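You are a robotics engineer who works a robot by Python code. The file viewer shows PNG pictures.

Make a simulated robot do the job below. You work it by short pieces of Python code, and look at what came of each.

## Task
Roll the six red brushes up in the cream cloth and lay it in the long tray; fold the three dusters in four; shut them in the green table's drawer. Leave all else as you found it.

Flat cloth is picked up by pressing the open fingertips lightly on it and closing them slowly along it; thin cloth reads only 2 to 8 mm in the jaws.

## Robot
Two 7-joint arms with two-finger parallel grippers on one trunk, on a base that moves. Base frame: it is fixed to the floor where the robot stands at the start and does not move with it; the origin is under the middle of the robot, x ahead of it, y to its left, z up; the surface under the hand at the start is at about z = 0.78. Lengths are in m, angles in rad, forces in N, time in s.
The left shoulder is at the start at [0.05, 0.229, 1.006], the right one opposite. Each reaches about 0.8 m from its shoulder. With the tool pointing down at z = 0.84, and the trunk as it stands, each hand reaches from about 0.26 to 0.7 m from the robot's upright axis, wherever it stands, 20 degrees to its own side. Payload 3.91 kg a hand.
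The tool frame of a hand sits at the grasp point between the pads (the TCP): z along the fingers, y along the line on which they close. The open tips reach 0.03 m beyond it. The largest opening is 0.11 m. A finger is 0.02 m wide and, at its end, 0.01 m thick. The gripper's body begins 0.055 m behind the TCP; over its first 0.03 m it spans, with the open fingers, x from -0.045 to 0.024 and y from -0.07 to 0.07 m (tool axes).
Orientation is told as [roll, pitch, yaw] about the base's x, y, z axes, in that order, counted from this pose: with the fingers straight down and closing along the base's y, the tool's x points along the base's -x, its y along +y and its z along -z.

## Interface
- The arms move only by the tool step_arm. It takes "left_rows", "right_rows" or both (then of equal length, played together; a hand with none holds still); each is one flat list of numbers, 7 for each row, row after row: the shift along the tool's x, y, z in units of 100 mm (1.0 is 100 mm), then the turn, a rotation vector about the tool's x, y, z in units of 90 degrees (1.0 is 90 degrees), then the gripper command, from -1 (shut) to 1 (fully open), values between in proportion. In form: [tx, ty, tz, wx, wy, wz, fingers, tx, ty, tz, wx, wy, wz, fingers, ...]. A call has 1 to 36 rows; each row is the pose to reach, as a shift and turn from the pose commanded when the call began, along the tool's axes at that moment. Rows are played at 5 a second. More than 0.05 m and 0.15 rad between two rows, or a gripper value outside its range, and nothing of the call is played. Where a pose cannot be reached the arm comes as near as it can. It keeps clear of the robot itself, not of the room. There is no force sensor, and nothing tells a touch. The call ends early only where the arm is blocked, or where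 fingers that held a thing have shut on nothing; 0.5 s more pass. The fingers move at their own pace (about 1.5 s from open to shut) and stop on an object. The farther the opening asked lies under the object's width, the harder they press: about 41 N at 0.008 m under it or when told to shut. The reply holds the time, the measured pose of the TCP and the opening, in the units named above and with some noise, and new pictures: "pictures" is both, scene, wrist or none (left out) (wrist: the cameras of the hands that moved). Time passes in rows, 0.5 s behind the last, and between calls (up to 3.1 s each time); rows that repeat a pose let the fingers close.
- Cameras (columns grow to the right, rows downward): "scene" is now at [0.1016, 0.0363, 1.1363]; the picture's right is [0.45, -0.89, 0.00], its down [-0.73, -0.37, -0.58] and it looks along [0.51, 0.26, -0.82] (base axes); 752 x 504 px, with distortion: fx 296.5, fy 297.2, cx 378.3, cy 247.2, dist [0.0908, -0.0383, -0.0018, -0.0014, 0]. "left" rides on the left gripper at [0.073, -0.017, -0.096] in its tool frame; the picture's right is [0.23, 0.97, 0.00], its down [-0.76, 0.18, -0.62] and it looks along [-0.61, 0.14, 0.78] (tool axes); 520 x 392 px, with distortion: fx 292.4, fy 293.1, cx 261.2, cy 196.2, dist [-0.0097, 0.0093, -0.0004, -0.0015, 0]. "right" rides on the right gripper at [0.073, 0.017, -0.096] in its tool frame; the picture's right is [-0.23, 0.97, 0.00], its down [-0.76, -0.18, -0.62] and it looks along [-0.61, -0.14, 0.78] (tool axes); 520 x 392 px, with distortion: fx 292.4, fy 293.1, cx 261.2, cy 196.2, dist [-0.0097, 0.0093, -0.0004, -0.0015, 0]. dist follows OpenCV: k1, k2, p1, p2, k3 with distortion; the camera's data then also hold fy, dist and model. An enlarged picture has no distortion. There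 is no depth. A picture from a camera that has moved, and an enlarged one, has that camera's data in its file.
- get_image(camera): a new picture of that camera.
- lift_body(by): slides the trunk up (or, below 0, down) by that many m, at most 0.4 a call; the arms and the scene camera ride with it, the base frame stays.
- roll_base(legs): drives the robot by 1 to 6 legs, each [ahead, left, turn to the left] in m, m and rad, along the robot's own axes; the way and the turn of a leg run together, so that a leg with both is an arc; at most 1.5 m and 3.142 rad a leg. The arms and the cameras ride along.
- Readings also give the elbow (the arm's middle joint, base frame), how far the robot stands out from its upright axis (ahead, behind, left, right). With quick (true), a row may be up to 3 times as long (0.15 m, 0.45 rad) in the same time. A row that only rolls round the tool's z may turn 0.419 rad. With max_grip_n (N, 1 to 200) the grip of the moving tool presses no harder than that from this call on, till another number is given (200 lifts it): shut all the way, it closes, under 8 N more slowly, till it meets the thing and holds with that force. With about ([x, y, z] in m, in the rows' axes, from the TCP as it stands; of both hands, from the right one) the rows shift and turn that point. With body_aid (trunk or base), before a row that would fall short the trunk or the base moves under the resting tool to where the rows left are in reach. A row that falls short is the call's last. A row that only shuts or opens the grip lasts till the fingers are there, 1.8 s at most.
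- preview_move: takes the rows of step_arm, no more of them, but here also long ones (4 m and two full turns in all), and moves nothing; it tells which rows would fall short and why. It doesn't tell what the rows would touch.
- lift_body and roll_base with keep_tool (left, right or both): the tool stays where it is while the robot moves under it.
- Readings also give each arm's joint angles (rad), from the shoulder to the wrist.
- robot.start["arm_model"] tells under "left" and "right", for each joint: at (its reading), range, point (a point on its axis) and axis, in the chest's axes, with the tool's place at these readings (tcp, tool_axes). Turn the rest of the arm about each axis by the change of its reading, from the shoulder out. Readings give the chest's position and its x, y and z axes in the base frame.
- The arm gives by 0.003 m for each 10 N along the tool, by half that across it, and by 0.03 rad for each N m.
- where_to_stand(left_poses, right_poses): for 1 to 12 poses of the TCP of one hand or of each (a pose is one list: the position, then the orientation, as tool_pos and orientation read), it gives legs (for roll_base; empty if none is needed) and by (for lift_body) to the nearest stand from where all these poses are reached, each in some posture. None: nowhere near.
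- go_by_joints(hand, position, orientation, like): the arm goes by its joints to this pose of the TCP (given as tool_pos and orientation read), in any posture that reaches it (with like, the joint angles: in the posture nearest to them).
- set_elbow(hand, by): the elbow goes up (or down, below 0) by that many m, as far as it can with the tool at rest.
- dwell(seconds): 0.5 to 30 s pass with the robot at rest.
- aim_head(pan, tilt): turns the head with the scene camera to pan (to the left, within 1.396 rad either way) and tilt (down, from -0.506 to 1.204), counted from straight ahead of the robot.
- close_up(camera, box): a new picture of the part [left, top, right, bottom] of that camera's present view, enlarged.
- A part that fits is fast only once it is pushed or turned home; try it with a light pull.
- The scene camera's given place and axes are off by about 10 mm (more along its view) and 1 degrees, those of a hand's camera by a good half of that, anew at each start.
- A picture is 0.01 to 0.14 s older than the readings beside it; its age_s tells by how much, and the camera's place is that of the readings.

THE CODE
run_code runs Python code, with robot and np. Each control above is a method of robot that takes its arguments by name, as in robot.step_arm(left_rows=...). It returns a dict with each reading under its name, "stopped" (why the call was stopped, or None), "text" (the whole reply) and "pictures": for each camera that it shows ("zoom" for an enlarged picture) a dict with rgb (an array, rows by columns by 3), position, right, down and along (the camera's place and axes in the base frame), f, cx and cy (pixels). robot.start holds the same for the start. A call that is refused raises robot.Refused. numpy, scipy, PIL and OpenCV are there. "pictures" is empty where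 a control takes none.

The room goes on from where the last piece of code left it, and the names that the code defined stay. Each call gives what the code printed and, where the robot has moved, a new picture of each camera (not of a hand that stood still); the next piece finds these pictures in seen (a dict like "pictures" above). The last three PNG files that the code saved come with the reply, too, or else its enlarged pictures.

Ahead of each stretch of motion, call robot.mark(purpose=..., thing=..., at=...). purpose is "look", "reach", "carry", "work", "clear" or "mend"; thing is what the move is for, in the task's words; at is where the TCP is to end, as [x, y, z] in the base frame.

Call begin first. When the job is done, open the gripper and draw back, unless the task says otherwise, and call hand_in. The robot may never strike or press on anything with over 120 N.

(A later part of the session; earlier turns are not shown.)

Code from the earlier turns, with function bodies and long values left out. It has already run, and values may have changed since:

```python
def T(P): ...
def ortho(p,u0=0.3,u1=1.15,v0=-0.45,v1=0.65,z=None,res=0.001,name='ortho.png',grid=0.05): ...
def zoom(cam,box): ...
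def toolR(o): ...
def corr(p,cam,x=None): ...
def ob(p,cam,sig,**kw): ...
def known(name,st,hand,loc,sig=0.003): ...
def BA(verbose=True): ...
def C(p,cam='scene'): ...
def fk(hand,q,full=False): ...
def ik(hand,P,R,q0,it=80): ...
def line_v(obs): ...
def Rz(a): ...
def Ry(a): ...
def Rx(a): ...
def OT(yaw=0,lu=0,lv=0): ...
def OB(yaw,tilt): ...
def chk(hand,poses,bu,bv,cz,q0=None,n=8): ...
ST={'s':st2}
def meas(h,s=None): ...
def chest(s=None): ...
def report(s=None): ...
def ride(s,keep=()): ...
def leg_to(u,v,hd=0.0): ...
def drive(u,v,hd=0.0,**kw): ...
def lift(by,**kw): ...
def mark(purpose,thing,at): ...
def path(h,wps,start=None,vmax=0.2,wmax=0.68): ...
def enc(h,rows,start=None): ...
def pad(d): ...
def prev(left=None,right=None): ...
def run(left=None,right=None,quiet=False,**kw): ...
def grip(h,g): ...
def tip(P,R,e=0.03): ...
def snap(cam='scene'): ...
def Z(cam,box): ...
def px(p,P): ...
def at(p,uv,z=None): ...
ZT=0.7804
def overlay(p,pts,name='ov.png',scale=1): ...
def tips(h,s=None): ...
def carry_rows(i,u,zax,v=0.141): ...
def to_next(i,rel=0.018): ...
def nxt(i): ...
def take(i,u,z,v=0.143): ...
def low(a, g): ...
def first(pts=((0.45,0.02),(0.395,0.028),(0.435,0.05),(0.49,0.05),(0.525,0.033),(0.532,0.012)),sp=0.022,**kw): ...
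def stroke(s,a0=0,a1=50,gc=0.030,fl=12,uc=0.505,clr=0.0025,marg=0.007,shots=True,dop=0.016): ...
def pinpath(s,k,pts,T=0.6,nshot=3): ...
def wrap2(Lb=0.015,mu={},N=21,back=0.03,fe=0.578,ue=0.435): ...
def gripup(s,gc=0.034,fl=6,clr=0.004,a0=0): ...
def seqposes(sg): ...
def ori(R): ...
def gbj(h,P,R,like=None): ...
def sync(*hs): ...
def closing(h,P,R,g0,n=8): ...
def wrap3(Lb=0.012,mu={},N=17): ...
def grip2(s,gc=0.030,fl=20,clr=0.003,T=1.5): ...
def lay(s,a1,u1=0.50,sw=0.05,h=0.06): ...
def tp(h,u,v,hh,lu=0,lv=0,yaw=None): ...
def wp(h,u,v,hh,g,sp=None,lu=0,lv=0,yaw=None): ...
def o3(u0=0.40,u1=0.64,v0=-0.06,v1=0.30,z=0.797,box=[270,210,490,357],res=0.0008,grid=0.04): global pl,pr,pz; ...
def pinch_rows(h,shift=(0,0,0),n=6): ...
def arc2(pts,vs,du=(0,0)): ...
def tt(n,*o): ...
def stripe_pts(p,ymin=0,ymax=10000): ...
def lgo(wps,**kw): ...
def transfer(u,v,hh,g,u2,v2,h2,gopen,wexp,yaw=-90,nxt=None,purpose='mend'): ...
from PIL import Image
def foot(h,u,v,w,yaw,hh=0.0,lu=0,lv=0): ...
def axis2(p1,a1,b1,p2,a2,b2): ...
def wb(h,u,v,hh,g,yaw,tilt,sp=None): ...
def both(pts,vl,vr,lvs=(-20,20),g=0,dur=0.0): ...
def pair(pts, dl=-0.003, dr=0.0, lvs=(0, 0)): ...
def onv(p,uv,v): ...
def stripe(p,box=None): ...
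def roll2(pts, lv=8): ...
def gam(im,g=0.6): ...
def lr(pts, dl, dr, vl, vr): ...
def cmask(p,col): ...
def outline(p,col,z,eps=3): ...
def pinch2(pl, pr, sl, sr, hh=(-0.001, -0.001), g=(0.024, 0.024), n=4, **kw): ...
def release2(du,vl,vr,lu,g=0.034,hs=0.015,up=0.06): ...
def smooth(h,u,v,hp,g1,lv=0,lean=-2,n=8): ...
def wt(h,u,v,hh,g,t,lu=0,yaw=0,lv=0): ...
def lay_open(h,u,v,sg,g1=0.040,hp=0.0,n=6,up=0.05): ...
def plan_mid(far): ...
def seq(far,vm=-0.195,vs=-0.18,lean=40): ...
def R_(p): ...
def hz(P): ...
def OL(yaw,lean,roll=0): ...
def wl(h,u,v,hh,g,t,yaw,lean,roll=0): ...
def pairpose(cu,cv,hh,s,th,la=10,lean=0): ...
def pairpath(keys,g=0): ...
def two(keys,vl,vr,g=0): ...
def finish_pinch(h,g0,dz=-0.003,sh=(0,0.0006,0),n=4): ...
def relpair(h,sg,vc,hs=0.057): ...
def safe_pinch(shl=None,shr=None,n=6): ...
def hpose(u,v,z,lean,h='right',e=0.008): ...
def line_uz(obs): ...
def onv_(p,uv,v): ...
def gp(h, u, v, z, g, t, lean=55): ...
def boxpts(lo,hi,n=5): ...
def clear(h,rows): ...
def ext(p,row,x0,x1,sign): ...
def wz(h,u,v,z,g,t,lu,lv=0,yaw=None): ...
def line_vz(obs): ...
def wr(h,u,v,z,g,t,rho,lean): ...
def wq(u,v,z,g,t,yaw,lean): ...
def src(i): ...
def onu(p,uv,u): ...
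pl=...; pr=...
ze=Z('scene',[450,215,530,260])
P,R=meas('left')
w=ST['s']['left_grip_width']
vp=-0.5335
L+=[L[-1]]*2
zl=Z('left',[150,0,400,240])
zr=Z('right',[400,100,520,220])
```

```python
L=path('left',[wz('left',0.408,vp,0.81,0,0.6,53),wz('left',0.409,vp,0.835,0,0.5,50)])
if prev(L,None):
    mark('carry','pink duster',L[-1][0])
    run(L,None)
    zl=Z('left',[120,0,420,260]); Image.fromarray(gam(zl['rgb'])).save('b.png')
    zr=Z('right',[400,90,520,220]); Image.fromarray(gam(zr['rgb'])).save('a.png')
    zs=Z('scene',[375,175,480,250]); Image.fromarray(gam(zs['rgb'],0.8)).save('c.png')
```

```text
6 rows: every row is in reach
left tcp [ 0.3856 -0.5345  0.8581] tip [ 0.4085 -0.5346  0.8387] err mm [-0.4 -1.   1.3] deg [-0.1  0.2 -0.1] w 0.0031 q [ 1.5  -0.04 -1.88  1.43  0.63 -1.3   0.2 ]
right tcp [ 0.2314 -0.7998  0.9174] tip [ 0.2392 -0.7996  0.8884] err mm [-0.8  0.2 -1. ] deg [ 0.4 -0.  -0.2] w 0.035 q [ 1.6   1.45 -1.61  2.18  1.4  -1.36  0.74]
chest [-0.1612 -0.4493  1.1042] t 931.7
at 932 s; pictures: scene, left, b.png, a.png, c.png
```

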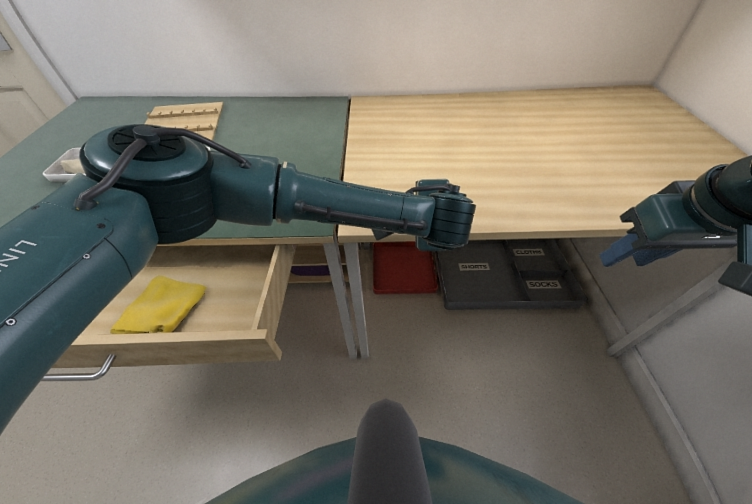

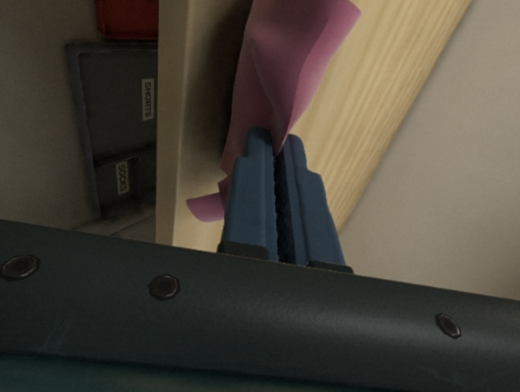

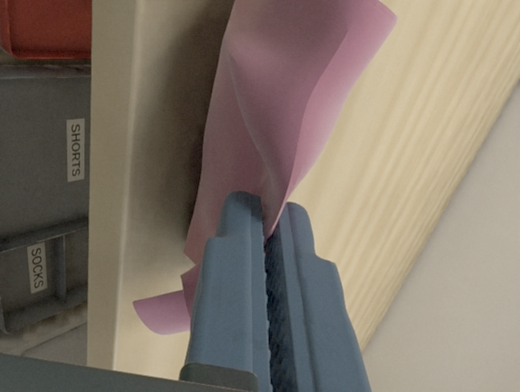

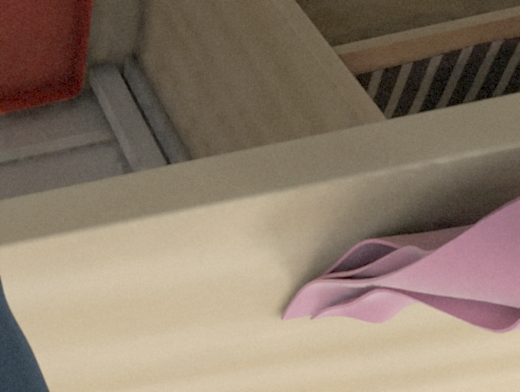

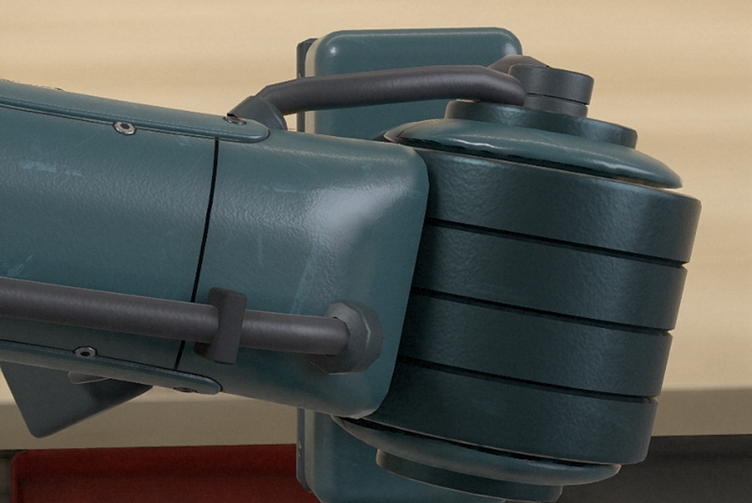

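```python
L=path('left',[wz('left',0.408,vp+0.002,0.88,0,0.5,45),wz('left',0.39,vp+0.03,0.92,0,0.7,36),wz('left',0.36,vp+0.09,0.925,0,0.7,33)])
if prev(L,None):
    mark('carry','pink duster',L[-1][0])
    run(L,None)
    pl=snap('left'); pr=snap('right')
    zs=Z('scene',[320,150,450,260]); Image.fromarray(gam(zs['rgb'],0.8)).save('c.png')
```

```text
10 rows: every row is in reach
left tcp [ 0.3431 -0.4442  0.9539] tip [ 0.3594 -0.4442  0.9287] err mm [-0.5 -0.7  1.2] deg [-0.2  0.1  0.1] w 0.0031 q [ 1.69  0.3  -1.67  1.78  1.09 -1.44 -0.04]
right tcp [ 0.2315 -0.8     0.9175] tip [ 0.2392 -0.7998  0.8885] err mm [-0.8  0.  -0.9] deg [ 0.4 -0.  -0.2] w 0.035 q [ 1.6   1.45 -1.61  2.18  1.4  -1.36  0.74]
chest [-0.1612 -0.4491  1.1033] t 934.2
at 935 s; pictures: scene, left, c.png
```

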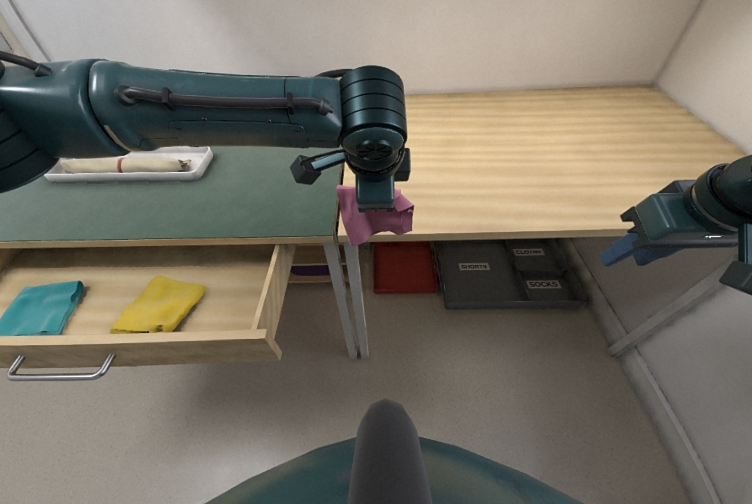

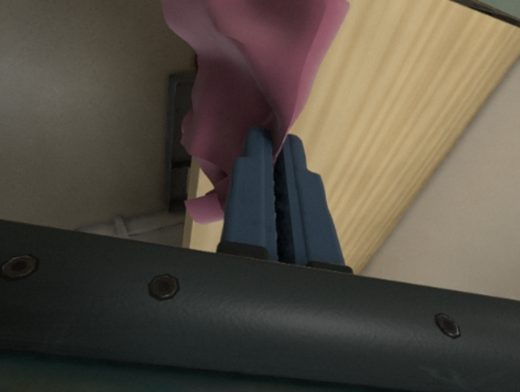

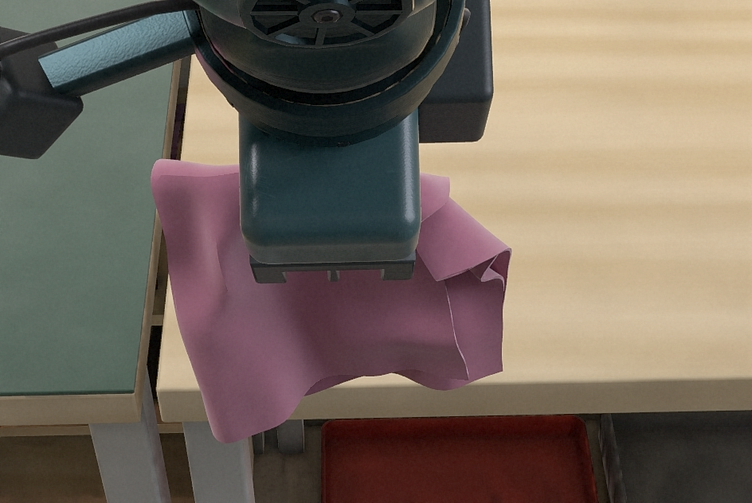

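```python
z3=Z('scene',[375,178,430,243]); Image.fromarray(gam(z3['rgb'],0.7)).save('a.png')
zl=Z('left',[140,90,300,250]); Image.fromarray(gam(zl['rgb'],0.6)).save('b.png')
pr=snap('right'); Image.fromarray(gam(pr['rgb'],0.7)).save('c.png')
zs=Z('scene',[320,150,450,260]); pl=snap('left')
tt('inner spine end',(zs,(510,250)),(pl,(186,201)))
tt('flap other',(zs,(440,280)),(pl,(222,222)))
```

```text
inner spine end [ 0.3392 -0.5028] h 0.1287 res 9.4
flap other [ 0.3317 -0.4831] h 0.1473 res 10.9
at 936 s; pictures: a.png, b.png, c.png
```

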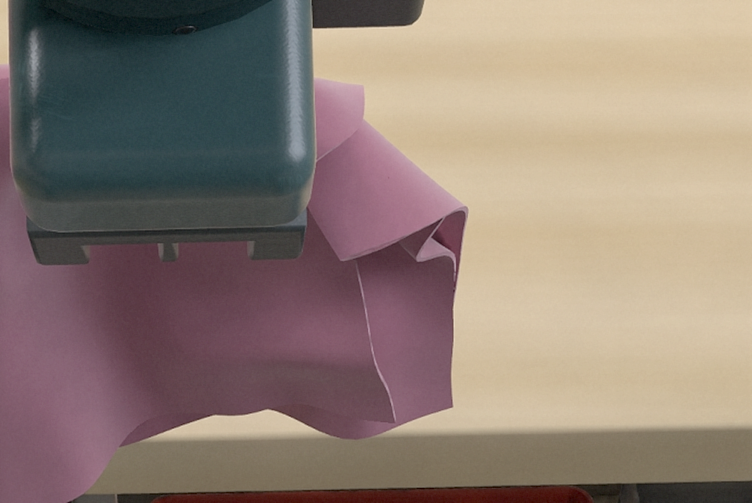

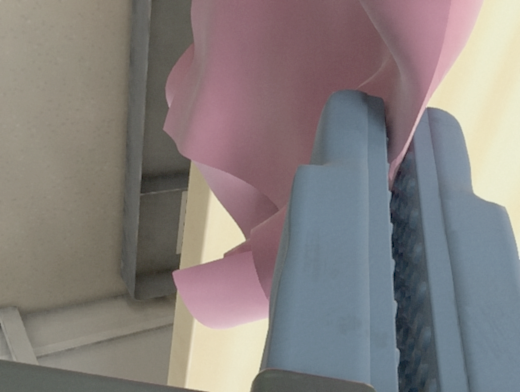

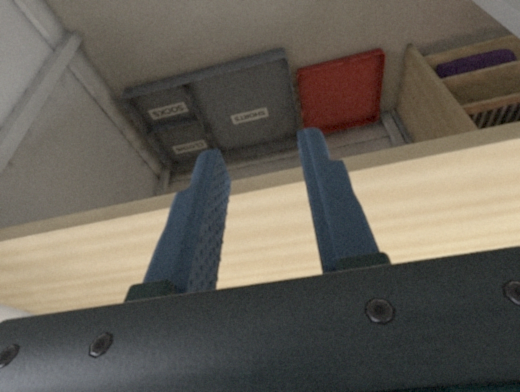

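```python
mark('carry','pink duster',[0.305,-0.06,0.955])
drive(-0.20,-0.07)
L=path('left',[wr('left',0.308,-0.115,0.915,0,1.1,-40,33),wr('left',0.300,-0.170,0.875,0,1.1,-78,33)])
L2=path('left',[wr('left',0.299,-0.183,0.825,0,0.5,-80,33),wr('left',0.299,-0.185,0.79,0,0.4,-80,33),wr('left',0.299,-0.165,0.765,0,0.4,-80,34),wr('left',0.299,-0.14,0.742,0,0.4,-80,34),wr('left',0.299,-0.112,0.714,0,0.45,-80,33),wr('left',0.299,-0.088,0.684,0,0.7,-80,31)],start=L[-1])
clear('left',L+L2)
if prev(L+L2,None):
    mark('carry','pink duster',L2[-1][0])
    run(L,None)
    zs=Z('scene',[350,180,500,320]); Image.fromarray(gam(zs['rgb'],0.8)).save('a.png')
    pl=snap('left')
```

```text
left tcp [ 0.304  -0.0602  0.9537] tip [ 0.3203 -0.0601  0.9285] err mm [ 0.1 -0.9  1.1] deg [-0.1  0.1  0.1] w 0.0031 q [ 1.69  0.3  -1.67  1.78  1.09 -1.44 -0.04]
right tcp [ 0.1948 -0.4164  0.9172] tip [ 0.2025 -0.4162  0.8882] err mm [-0.5  0.3 -1. ] deg [ 0.4 -0.  -0.1] w 0.035 q [ 1.6   1.45 -1.61  2.18  1.4  -1.36  0.74]
chest [-0.2008 -0.0688  1.1033] t 939.7
left {('b', 'panel'): (0.0254, 25), ('c', 'top'): (0.0176, 25), ('f', 'floor'): (0.0148, 25), ('w', 'panel'): (0.0289, 25)}
26 rows: every row is in reach
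left tcp [ 0.2967 -0.1546  0.9037] tip [ 0.3002 -0.1708  0.8787] err mm [ 0.1 -0.6  1. ] deg [-0.5  0.1  0.3] w 0.0031 q [ 1.48  0.26 -1.59  1.47  1.59 -0.95 -1.74]
right tcp [ 0.1947 -0.4159  0.9175] tip [ 0.2025 -0.4156  0.8885] err mm [-0.6  0.8 -0.7] deg [ 0.4 -0.  -0.1] w 0.035 q [ 1.6   1.45 -1.61  2.18  1.4  -1.36  0.74]
chest [-0.2009 -0.0683  1.1038] t 943.0
at 943 s; pictures: scene, right, left, a.png
```

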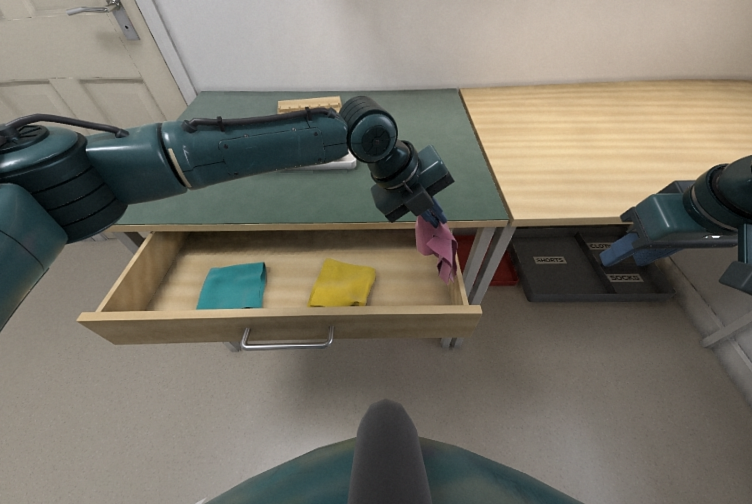

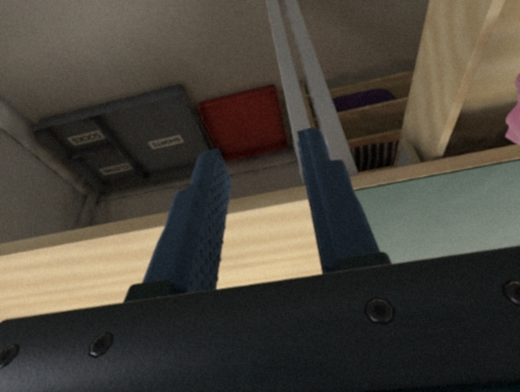

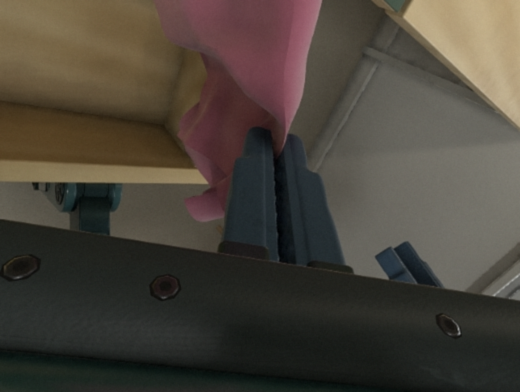

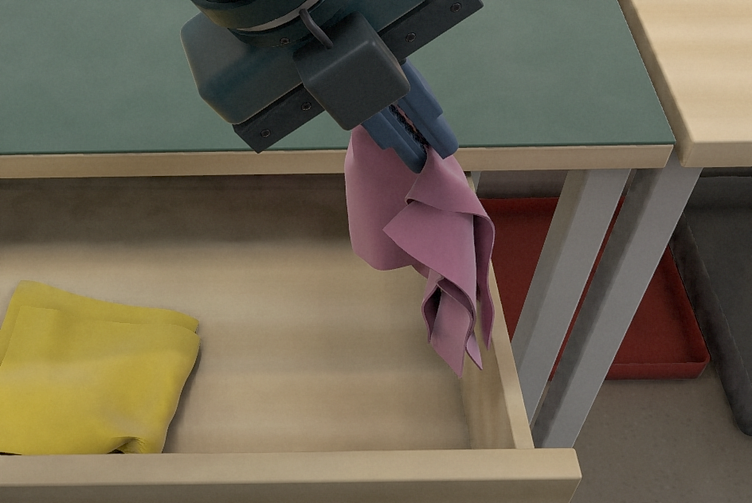

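```python
z3=Z('scene',[400,205,480,295]); Image.fromarray(gam(z3['rgb'],0.7)).save('a.png')
zl=Z('left',[120,0,340,235]); Image.fromarray(gam(zl['rgb'],0.6)).save('b.png')
pl=snap('left'); pr=snap('right'); zs=Z('scene',[350,180,500,320])
Image.fromarray(gam(Z('right',[440,50,520,170])['rgb'],0.7)).save('c.png')
for zz in (0.75,0.77):
    print(zz,{n:at(zs,uv,zz)[:2].round(3).tolist() for n,uv in dict(c1=(460,378),c2=(481,369),c3=(487,346),c4=(430,345),f=(380,268)).items()})
print('wall',at(zs,(515,447),0.748).round(3),at(zs,(491,266),0.748).round(3),'junction',at(zs,(470,447),0.662).round(3))
print('yellow',outline(zs,'yellow',0.667,3))
```

```text
0.75 {'c1': [0.257, -0.197], 'c2': [0.262, -0.209], 'c3': [0.278, -0.215], 'c4': [0.279, -0.183], 'f': [0.335, -0.162]}
0.77 {'c1': [0.243, -0.191], 'c2': [0.249, -0.203], 'c3': [0.264, -0.209], 'c4': [0.265, -0.179], 'f': [0.319, -0.158]}
wall [ 0.215 -0.219  0.748] [ 0.337 -0.228  0.748] junction [ 0.265 -0.218  0.662]
yellow [((20, 283), [0.3948, 0.0713]), ((0, 328), [0.3565, 0.0804]), ((0, 451), [0.2635, 0.0691]), ((24, 455), [0.2605, 0.0541]), ((109, 453), [0.2611, 0.0024]), ((115, 448), [0.2645, -0.0011]), ((123, 453), [0.261, -0.0061]), ((159, 452), [0.2613, -0.028]), ((180, 388), [0.3071, -0.0402]), ((197, 356), [0.3316, -0.051]), ((198, 321), [0.3599, -0.0516]), ((172, 310), [0.3694, -0.0341]), ((96, 300), [0.3789, 0.0178]), ((32, 281), [0.3964, 0.0632])]
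at 943 s; pictures: a.png, b.png, c.png
```

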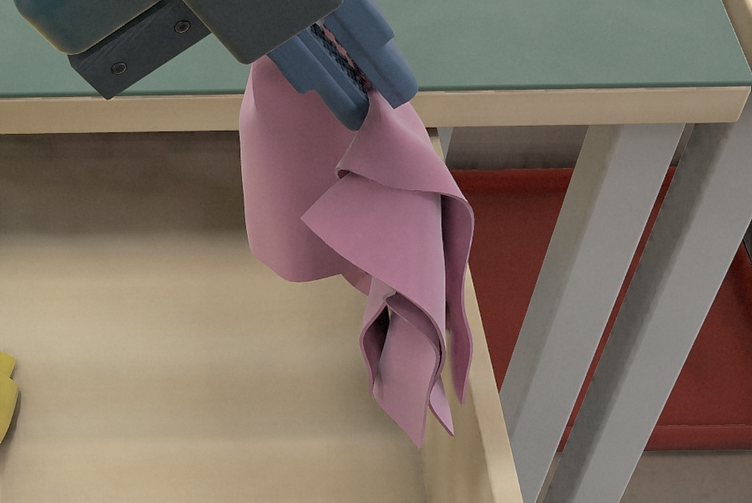

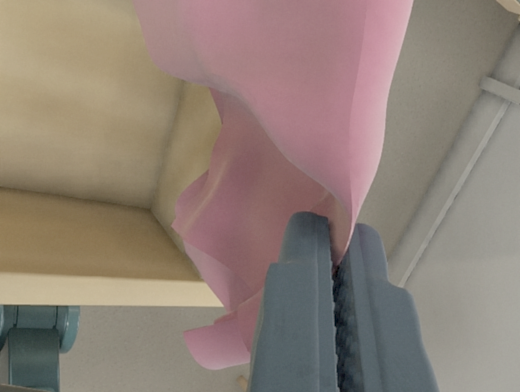

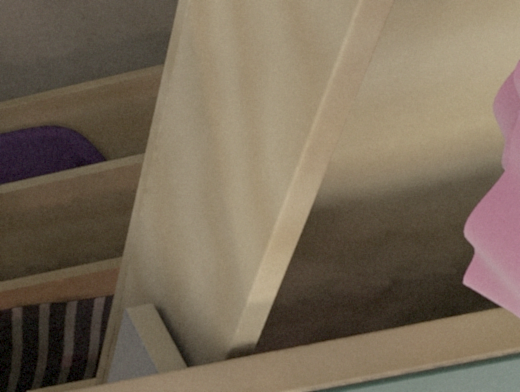

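```python
L=path('left',[wr('left',0.296,-0.171,0.83,0,0.6,-86,33),wr('left',0.295,-0.170,0.796,0,0.4,-87,34),wr('left',0.295,-0.153,0.771,0,0.4,-87,35),wr('left',0.295,-0.130,0.746,0,0.45,-87,35),wr('left',0.295,-0.103,0.716,0,0.5,-87,35),wr('left',0.295,-0.082,0.685,0,0.7,-87,34)])
clear('left',L)
if prev(L,None):
    mark('carry','pink duster',L[-1][0])
    run(L,None)
    zs=Z('scene',[345,230,475,320]); Image.fromarray(gam(zs['rgb'],0.7)).save('a.png')
    pl=snap('left'); Image.fromarray(gam(pl['rgb'],0.6)).save('b.png')
```

```text
left {('c', 'top'): (0.0141, 15), ('f', 'floor'): (0.0154, 15)}
16 rows: every row is in reach
left tcp [ 0.2939 -0.0659  0.7133] tip [ 0.2948 -0.0826  0.6884] err mm [-0.2 -0.7  0.9] deg [0.  0.2 0.2] w 0.0031 q [ 1.12  0.39 -1.62  1.28  1.65 -0.78 -2.37]
right tcp [ 0.1946 -0.4161  0.9174] tip [ 0.2024 -0.4158  0.8884] err mm [-0.7  0.6 -0.8] deg [ 0.4 -0.  -0.1] w 0.035 q [ 1.6   1.45 -1.61  2.18  1.4  -1.36  0.74]
chest [-0.201  -0.0685  1.1038] t 947.1
at 947 s; pictures: scene, left, a.png, b.png
```

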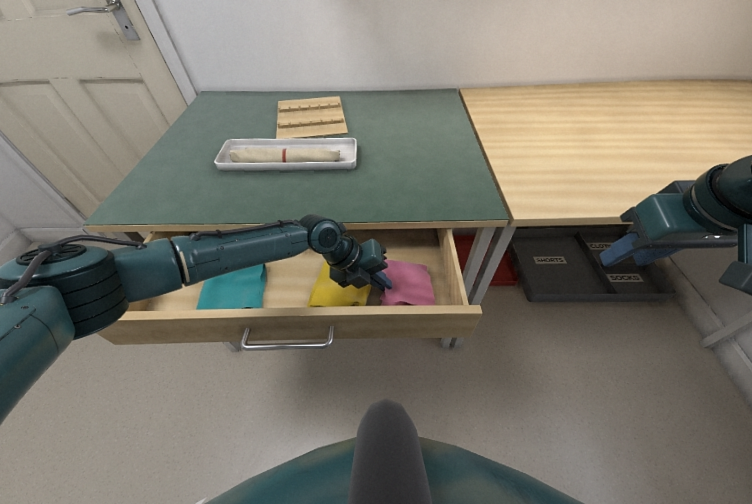

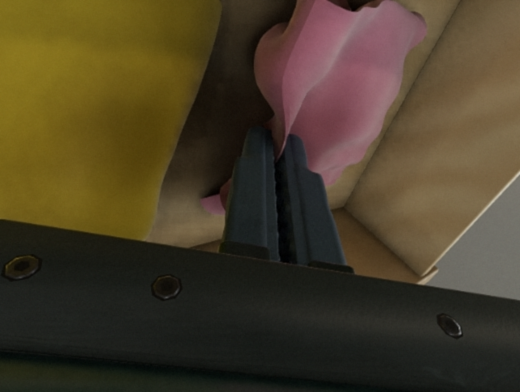

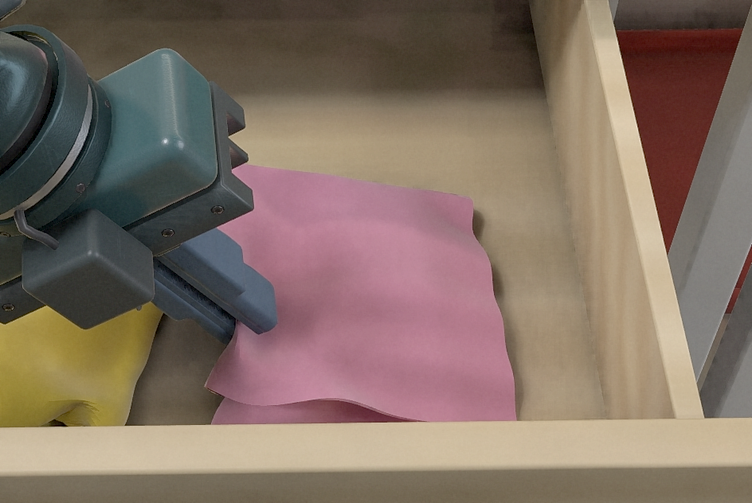

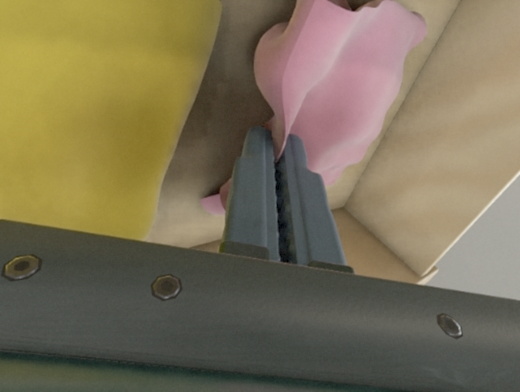

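```python
L=path('left',[wr('left',0.295,-0.084,0.685,0.026,0.7,-87,32),wr('left',0.295,-0.060,0.698,0.028,0.7,-85,20),wr('left',0.296,-0.050,0.76,0.034,0.6,-80,15),wr('left',0.296,-0.04,0.81,0.04,0.5,-70,15)])
clear('left',L)
if prev(L,None):
    mark('clear','pink duster',L[-1][0])
    run(L,None)
    zs=Z('scene',[345,230,475,320]); Image.fromarray(gam(zs['rgb'],0.7)).save('a.png')
    pl=snap('left'); im=ortho(pl,0.19,0.43,-0.24,0.13,z=0.668,res=0.0004,name=None); Image.fromarray(gam(im,0.7)).save('c.png')
```

```text
left {('f', 'floor'): (0.0091, 3), ('c', 'top'): (0.014, 2)}
13 rows: every row is in reach
left tcp [ 0.2923 -0.0335  0.8426] tip [ 0.2949 -0.0408  0.8136] err mm [-1.  -0.8  1.1] deg [0.1 0.1 0.1] w 0.0398 q [ 1.5   0.43 -1.72  1.57  1.53 -1.13 -1.65]
right tcp [ 0.1947 -0.4159  0.9174] tip [ 0.2025 -0.4156  0.8884] err mm [-0.6  0.8 -0.8] deg [ 0.4 -0.  -0.1] w 0.035 q [ 1.6   1.45 -1.61  2.18  1.4  -1.36  0.74]
chest [-0.2008 -0.0683  1.1031] t 950.1
at 950 s; pictures: scene, left, a.png, c.png
```

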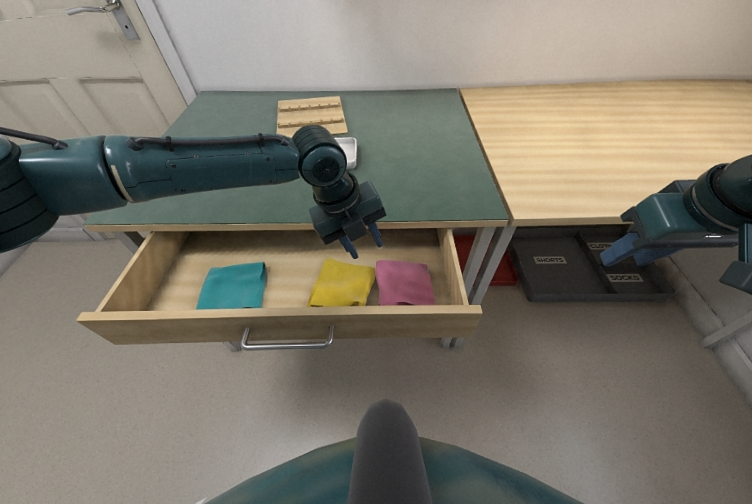

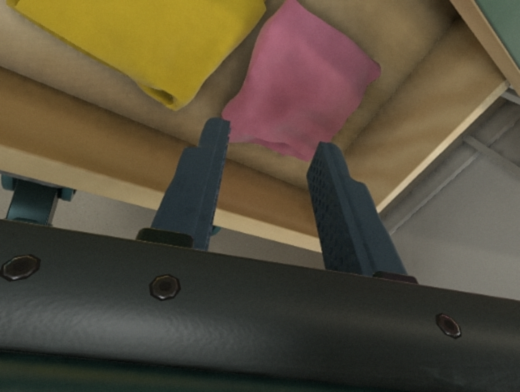

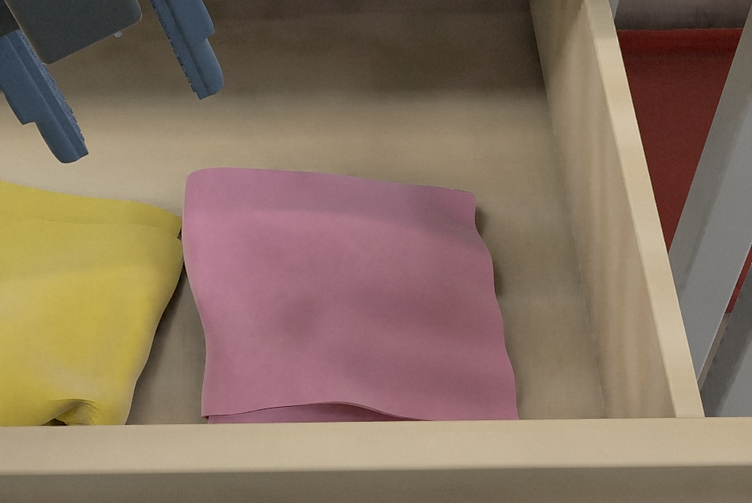

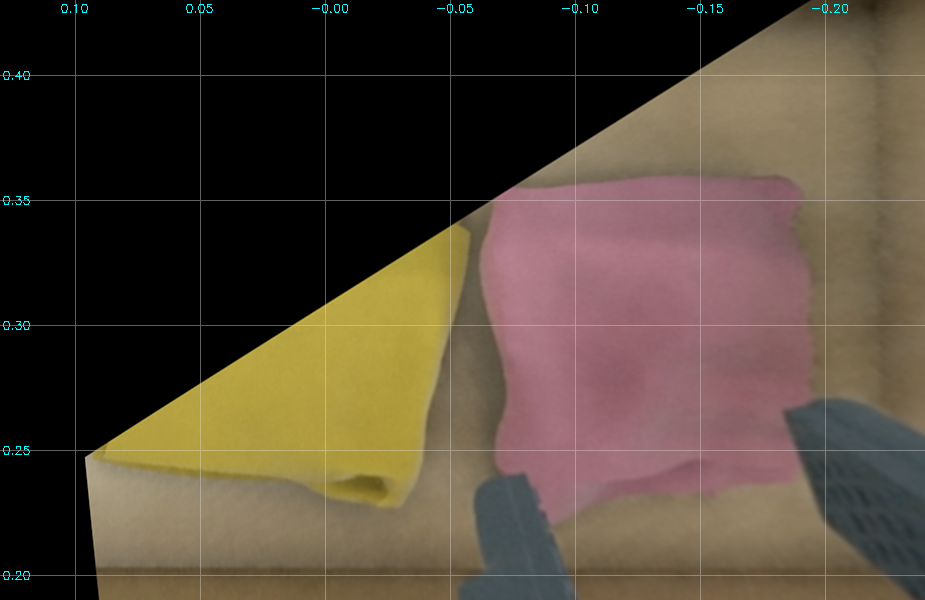

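```python
zl=Z('left',[200,0,400,190]); Image.fromarray(gam(zl['rgb'],0.6)).save('a.png')
zs=Z('scene',[180,235,460,335]); Image.fromarray(gam(zs['rgb'],0.8)).save('b.png')
zh=Z('scene',[225,305,355,365]); Image.fromarray(gam(zh['rgb'],0.8)).save('c.png')
print(outline(zs,'pink',0.668,3))
```

```text
[((522, 188), [0.3822, -0.0538]), ((521, 232), [0.3343, -0.0529]), ((531, 264), [0.3019, -0.0612]), ((529, 303), [0.2651, -0.0593]), ((533, 307), [0.2614, -0.0625]), ((602, 306), [0.2614, -0.1175]), ((586, 298), [0.2689, -0.1052]), ((633, 306), [0.261, -0.1422]), ((683, 306), [0.2604, -0.1819]), ((671, 229), [0.3352, -0.1813]), ((662, 211), [0.3544, -0.1758]), ((661, 196), [0.3709, -0.1768]), ((538, 183), [0.3877, -0.0682])]
at 950 s; pictures: a.png, b.png, c.png
```

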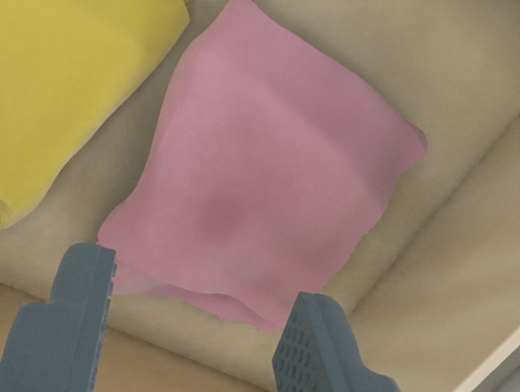

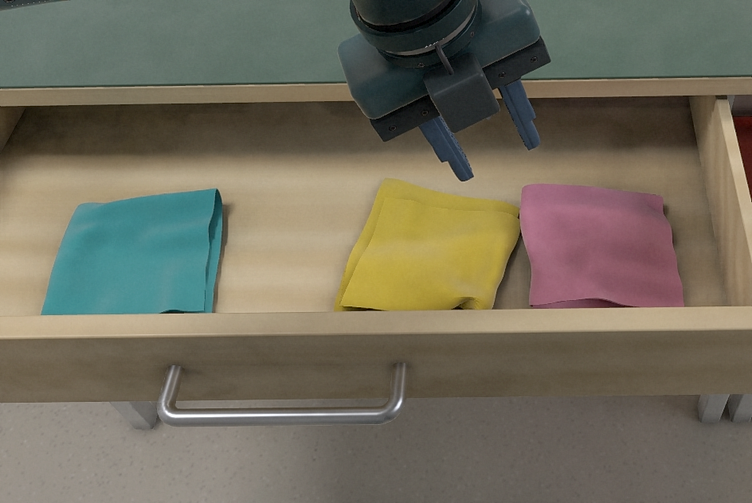

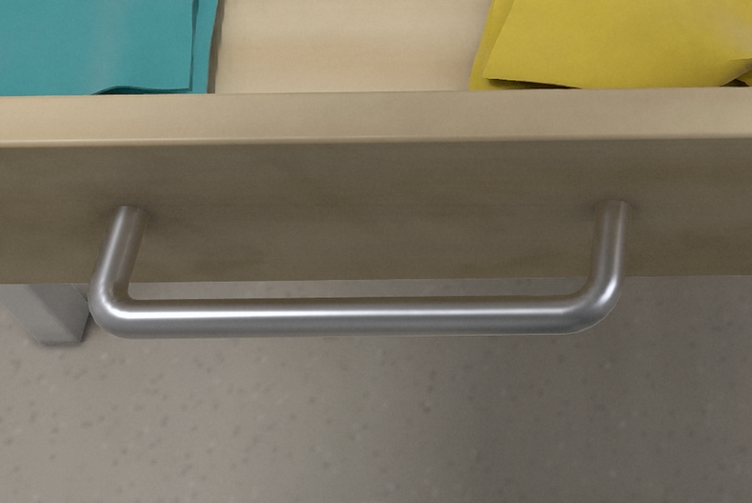

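```python
for n,uv in dict(barc=(365,314),barl=(150,317),barr=(560,313),postl=(130,208),postr=(613,203)).items(): print(n,at(zh,uv,0.7005).round(4))
print('panel top front',at(zh,(376,142),0.757).round(4),'panel top back',at(zh,(376,91),0.757).round(4))
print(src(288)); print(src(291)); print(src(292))
```

```text
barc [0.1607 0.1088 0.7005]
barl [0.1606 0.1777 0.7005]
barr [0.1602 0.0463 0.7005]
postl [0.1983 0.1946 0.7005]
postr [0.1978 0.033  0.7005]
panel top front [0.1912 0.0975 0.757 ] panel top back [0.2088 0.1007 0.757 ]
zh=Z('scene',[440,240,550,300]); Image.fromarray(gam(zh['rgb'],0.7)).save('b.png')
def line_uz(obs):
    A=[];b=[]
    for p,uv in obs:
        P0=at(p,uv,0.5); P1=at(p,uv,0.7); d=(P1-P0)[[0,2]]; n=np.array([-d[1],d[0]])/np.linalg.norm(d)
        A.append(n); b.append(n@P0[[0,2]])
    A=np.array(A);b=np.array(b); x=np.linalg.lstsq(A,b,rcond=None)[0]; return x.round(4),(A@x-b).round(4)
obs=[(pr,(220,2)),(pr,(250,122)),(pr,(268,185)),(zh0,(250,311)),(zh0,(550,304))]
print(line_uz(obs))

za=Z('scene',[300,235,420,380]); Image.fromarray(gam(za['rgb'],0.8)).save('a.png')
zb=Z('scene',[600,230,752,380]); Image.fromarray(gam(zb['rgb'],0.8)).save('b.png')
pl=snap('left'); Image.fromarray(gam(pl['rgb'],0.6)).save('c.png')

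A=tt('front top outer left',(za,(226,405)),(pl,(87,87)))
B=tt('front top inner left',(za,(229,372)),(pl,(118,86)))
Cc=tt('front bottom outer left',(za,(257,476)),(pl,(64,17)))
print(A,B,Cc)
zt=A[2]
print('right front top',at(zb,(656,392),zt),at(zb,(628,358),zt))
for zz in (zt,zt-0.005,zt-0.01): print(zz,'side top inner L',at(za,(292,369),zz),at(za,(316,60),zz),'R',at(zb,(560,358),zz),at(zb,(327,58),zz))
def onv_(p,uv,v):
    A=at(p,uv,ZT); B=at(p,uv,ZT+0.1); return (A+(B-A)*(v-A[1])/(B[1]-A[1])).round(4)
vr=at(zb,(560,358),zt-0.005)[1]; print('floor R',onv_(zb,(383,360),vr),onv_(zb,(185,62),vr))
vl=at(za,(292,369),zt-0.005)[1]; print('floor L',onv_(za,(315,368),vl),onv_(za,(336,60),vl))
at 950 s; pictures: none, as the robot has not moved
```

```python
ln=55; Rh=OT(-90,ln,0); zt_=Rh[:,2]; BAR=np.array([0.1605,0.115,0.7005+0.002]); PG=BAR-zt_*0.013
L=path('left',[wr('left',0.25,0.035,0.84,0.04,0.9,-35,30),wr('left',0.155,0.105,0.815,0.038,0.9,-4,48),(PG-zt_*0.055,Rh,0.036,('t',0.8)),(PG-zt_*0.025,Rh,0.033,('t',0.4))])
L2=path('left',[(PG,Rh,0.032,('t',0.5))],start=L[-1])
L3=path('left',[(PG+[0.227,0,0],Rh,0.032,('t',2.0))],start=L2[-1])
clear('left',L); clear('left',L2)
if prev(L+L2+L3,None):
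    mark('reach','drawer',PG)
    run(L,None)
    pl=snap('left'); zl=Z('left',[120,0,420,260]); Image.fromarray(gam(zl['rgb'],0.6)).save('b.png')
    print(px(pl,np.array([[0.1605,v,0.7025] for v in (0.08,0.115,0.15,0.18)])).round(0))
```

```text
left {('f', 'handle'): (0.0109, 14), ('f', 'panel'): (0.0219, 14)}
left {('f', 'panel'): (0.0017, 2), ('f', 'handle'): (0.0, 2)}
28 rows: left hand would fall short: row 8, 9, 10, 11, 12 (row 8: joint 4 at its end (1 is at the shoulder); short by 0.021 m and 0.087 rad; another posture of the arm reaches the last pose; with body_aid the robot looks for a place from which the rows are in reach)
at 950 s; pictures: scene
```

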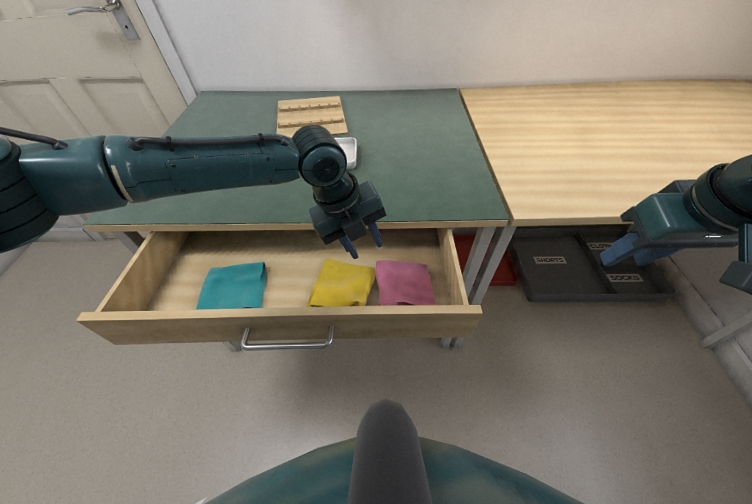

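```python
ln=46; Rh=OT(-90,ln,0); zt_=Rh[:,2]; BAR=np.array([0.1605,0.115,0.7005+0.002]); PG=BAR-zt_*0.014
L=path('left',[wr('left',0.245,0.03,0.825,0.04,0.9,-37,18),wr('left',0.152,0.10,0.795,0.038,0.9,-6,26),(PG-zt_*0.05,OT(-90,41,0),0.036,('t',0.8)),(PG-zt_*0.025,Rh,0.033,('t',0.4))])
L2=path('left',[(PG,Rh,0.031,('t',0.5))],start=L[-1])
L3=path('left',[(PG+[0.227,0,0],Rh,0.032,('t',2.0))],start=L2[-1])
clear('left',L); clear('left',L2)
if prev(L+L2+L3,None):
    mark('reach','drawer',PG)
    run(L,None)
    pl=snap('left'); zl=Z('left',[120,0,420,260]); Image.fromarray(gam(zl['rgb'],0.6)).save('b.png')
    print(px(pl,np.array([[0.1605,v,0.7025] for v in (0.08,0.115,0.15,0.18)])).round(0))
```

```text
left {('f', 'handle'): (0.0121, 14), ('f', 'panel'): (0.0186, 14)}
left {('f', 'panel'): (0.0013, 2), ('f', 'handle'): (0.0, 2)}
28 rows: every row is in reach
left tcp [0.131  0.1142 0.73  ] tip [0.1524 0.1142 0.709 ] err mm [-1.5 -0.8  0.4] deg [-0.2  0.3  0. ] w 0.0337 q [ 1.    0.88 -2.07  2.3  -0.19 -1.41  0.35]
right tcp [ 0.1947 -0.416   0.9174] tip [ 0.2024 -0.4157  0.8884] err mm [-0.6  0.7 -0.8] deg [ 0.4 -0.  -0.1] w 0.035 q [ 1.6   1.45 -1.61  2.18  1.4  -1.36  0.74]
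chest [-0.201  -0.0684  1.1033] t 953.4
[[255. 183.]
 [271. 127.]
 [292.  53.]
 [317. -36.]]
at 953 s; pictures: scene, left, b.png
```

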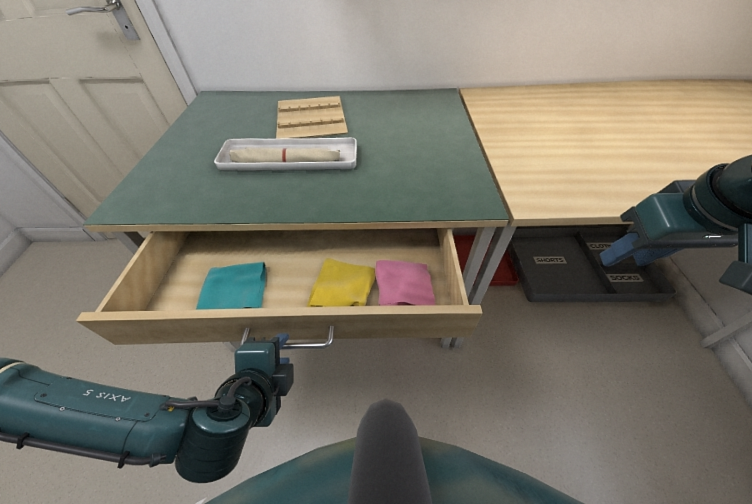

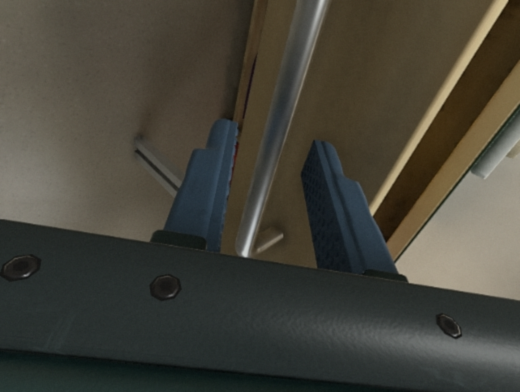

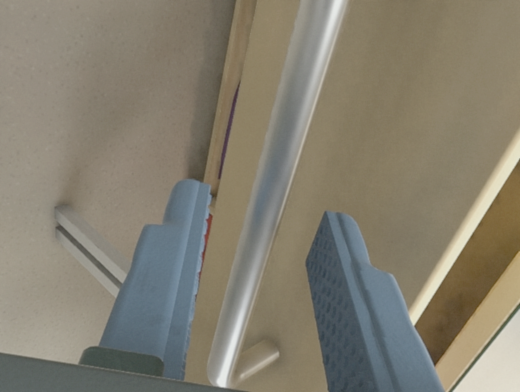

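```python
cc=np.array([np.cos(np.radians(ln)),0,np.sin(np.radians(ln))]); PG=BAR-zt_*0.014+cc*0.0015
L=path('left',[(PG,Rh,0.028,('t',0.5))]); L+=[(PG,Rh,0.0)]
run(L,None,max_grip_n=45)
Pg0=meas('left')[0].copy(); w=ST['s']['left_grip_width']
if 0.006<w<0.02:
    mark('work','drawer',PG+[0.222,0,0])
    L=path('left',[(PG+[0.015,0,0],Rh,0.0,('t',0.5)),(PG+[0.075,0,0],Rh,0.0,('t',0.7)),(PG+[0.165,0,0],Rh,0.0,('t',1.0)),(PG+[0.208,0,0],Rh,0.0,('t',0.8))])
    run(L,None)
    print('moved',(meas('left')[0]-Pg0).round(4))
    zs=Z('scene',[380,195,530,275]); Image.fromarray(gam(zs['rgb'],0.8)).save('a.png')
```

```text
left tcp [0.1503 0.1138 0.7138] tip [0.1717 0.1137 0.6928] err mm [-1.2 -1.2  0.5] deg [-0.5  0.4  0.3] w 0.0116 q [ 1.02  0.85 -2.07  2.21 -0.17 -1.35  0.37]
right tcp [ 0.1947 -0.4159  0.9175] tip [ 0.2025 -0.4156  0.8885] err mm [-0.6  0.8 -0.7] deg [ 0.4 -0.  -0.1] w 0.035 q [ 1.6   1.45 -1.61  2.18  1.4  -1.36  0.74]
chest [-0.2009 -0.0683  1.1032] t 955.1
left tcp [0.3527 0.113  0.7132] tip [0.374  0.1129 0.6921] err mm [-6.7 -2.  -0.1] deg [-0.5  0.8  0.3] w 0.0116 q [ 1.22  0.64 -1.93  1.6   0.26 -0.88  0.13]
right tcp [ 0.194  -0.4161  0.9179] tip [ 0.2018 -0.4159  0.8889] err mm [-1.3  0.5 -0.3] deg [ 0.4 -0.  -0.1] w 0.035 q [ 1.6   1.45 -1.61  2.18  1.4  -1.36  0.74]
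chest [-0.2017 -0.0687  1.1027] t 958.5
moved [ 0.2025 -0.0008 -0.0006]
at 959 s; pictures: scene, left, a.png
```

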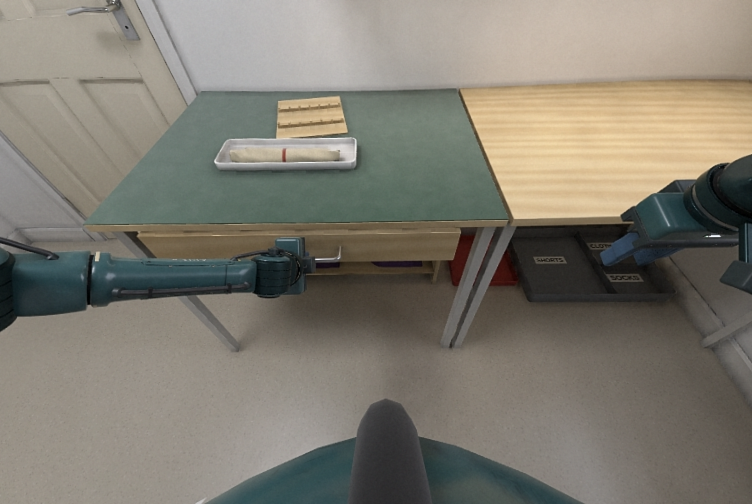

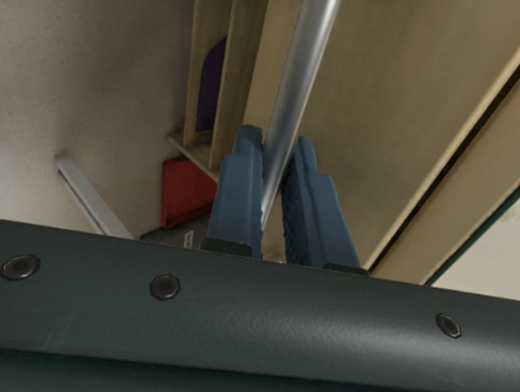

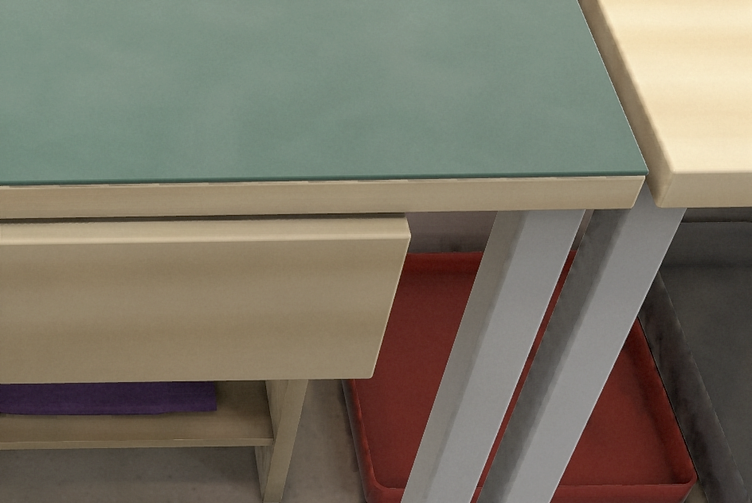

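```python
L=path('left',[(PG+[0.231,0,0],Rh,0.0,('t',0.9))])
run(L,None)
print('moved',(meas('left')[0]-Pg0).round(4))
zs=Z('scene',[380,195,530,275]); Image.fromarray(gam(zs['rgb'],0.8)).save('a.png')
```

```text
left tcp [0.3716 0.1126 0.7129] tip [0.3929 0.1125 0.6918] err mm [-10.8  -2.4  -0.4] deg [-0.5  0.8  0.3] w 0.0116 q [ 1.24  0.6  -1.94  1.52  0.3  -0.83  0.12]
right tcp [ 0.1934 -0.4158  0.918 ] tip [ 0.2012 -0.4155  0.889 ] err mm [-1.9  0.9 -0.2] deg [ 0.4 -0.1 -0.1] w 0.035 q [ 1.6   1.45 -1.61  2.18  1.4  -1.36  0.74]
chest [-0.2024 -0.0684  1.1038] t 959.9
moved [ 0.2214 -0.0012 -0.0009]
at 960 s; pictures: scene, left, a.png
```

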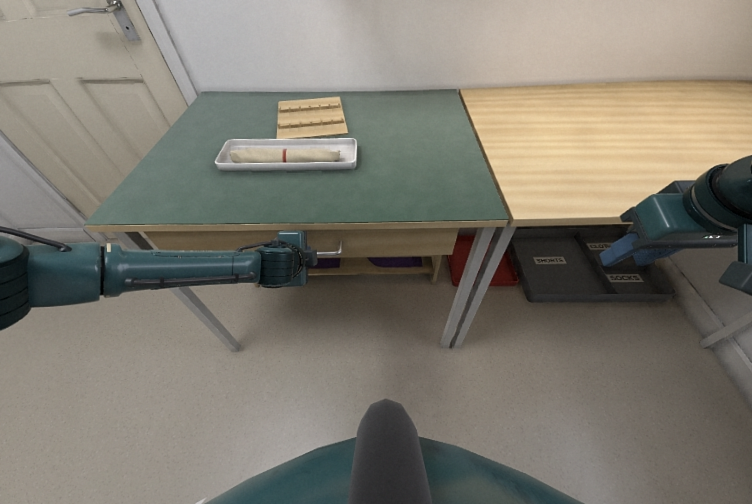

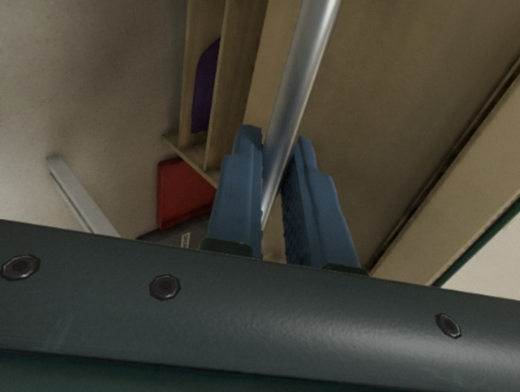

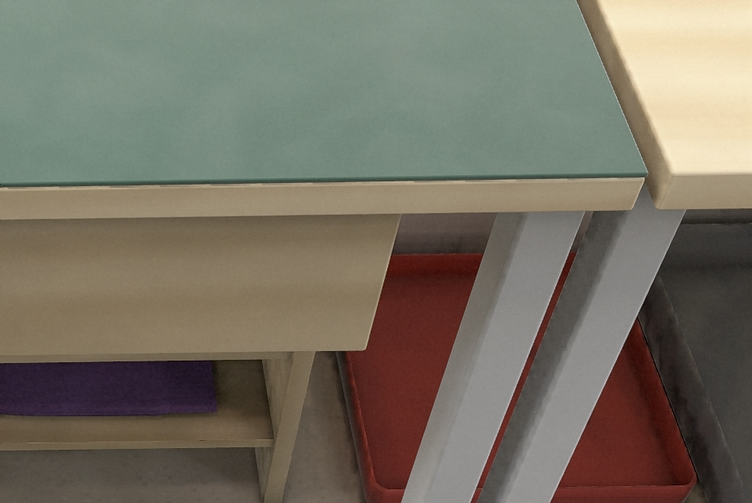

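```python
P0=PG+[0.2215,0,0]
L=path('left',[(P0,Rh,0.027,('t',0.8)),(P0-zt_*0.03,Rh,0.032,('t',0.5)),(P0-zt_*0.09+[0,0.01,0],OT(-90,42,0),0.05,('t',0.6)),(np.array([0.22,0.24,0.88]),OT(-70,22,0),0.07,('t',1.1))])
if prev(L,None):
    mark('clear','drawer',L[-1][0])
    run(L,None)
    zh=Z('scene',[250,215,370,285]); Image.fromarray(gam(zh['rgb'],0.8)).save('b.png')
    zt2=Z('scene',[200,85,370,185]); Image.fromarray(gam(zt2['rgb'],0.9)).save('a.png')
```

```text
15 rows: every row is in reach
left tcp [0.2181 0.2387 0.881 ] tip [0.2294 0.2386 0.8532] err mm [-1.9 -1.3  1. ] deg [-0.1 -0.1 -0.1] w 0.0704 q [ 1.64  1.31 -1.82  2.2   1.16 -1.18 -0.25]
right tcp [ 0.1947 -0.4159  0.9174] tip [ 0.2025 -0.4156  0.8884] err mm [-0.6  0.8 -0.8] deg [ 0.4 -0.  -0.2] w 0.035 q [ 1.6   1.45 -1.61  2.18  1.4  -1.36  0.74]
chest [-0.2006 -0.0683  1.1036] t 963.4
at 963 s; pictures: scene, left, b.png, a.png
```

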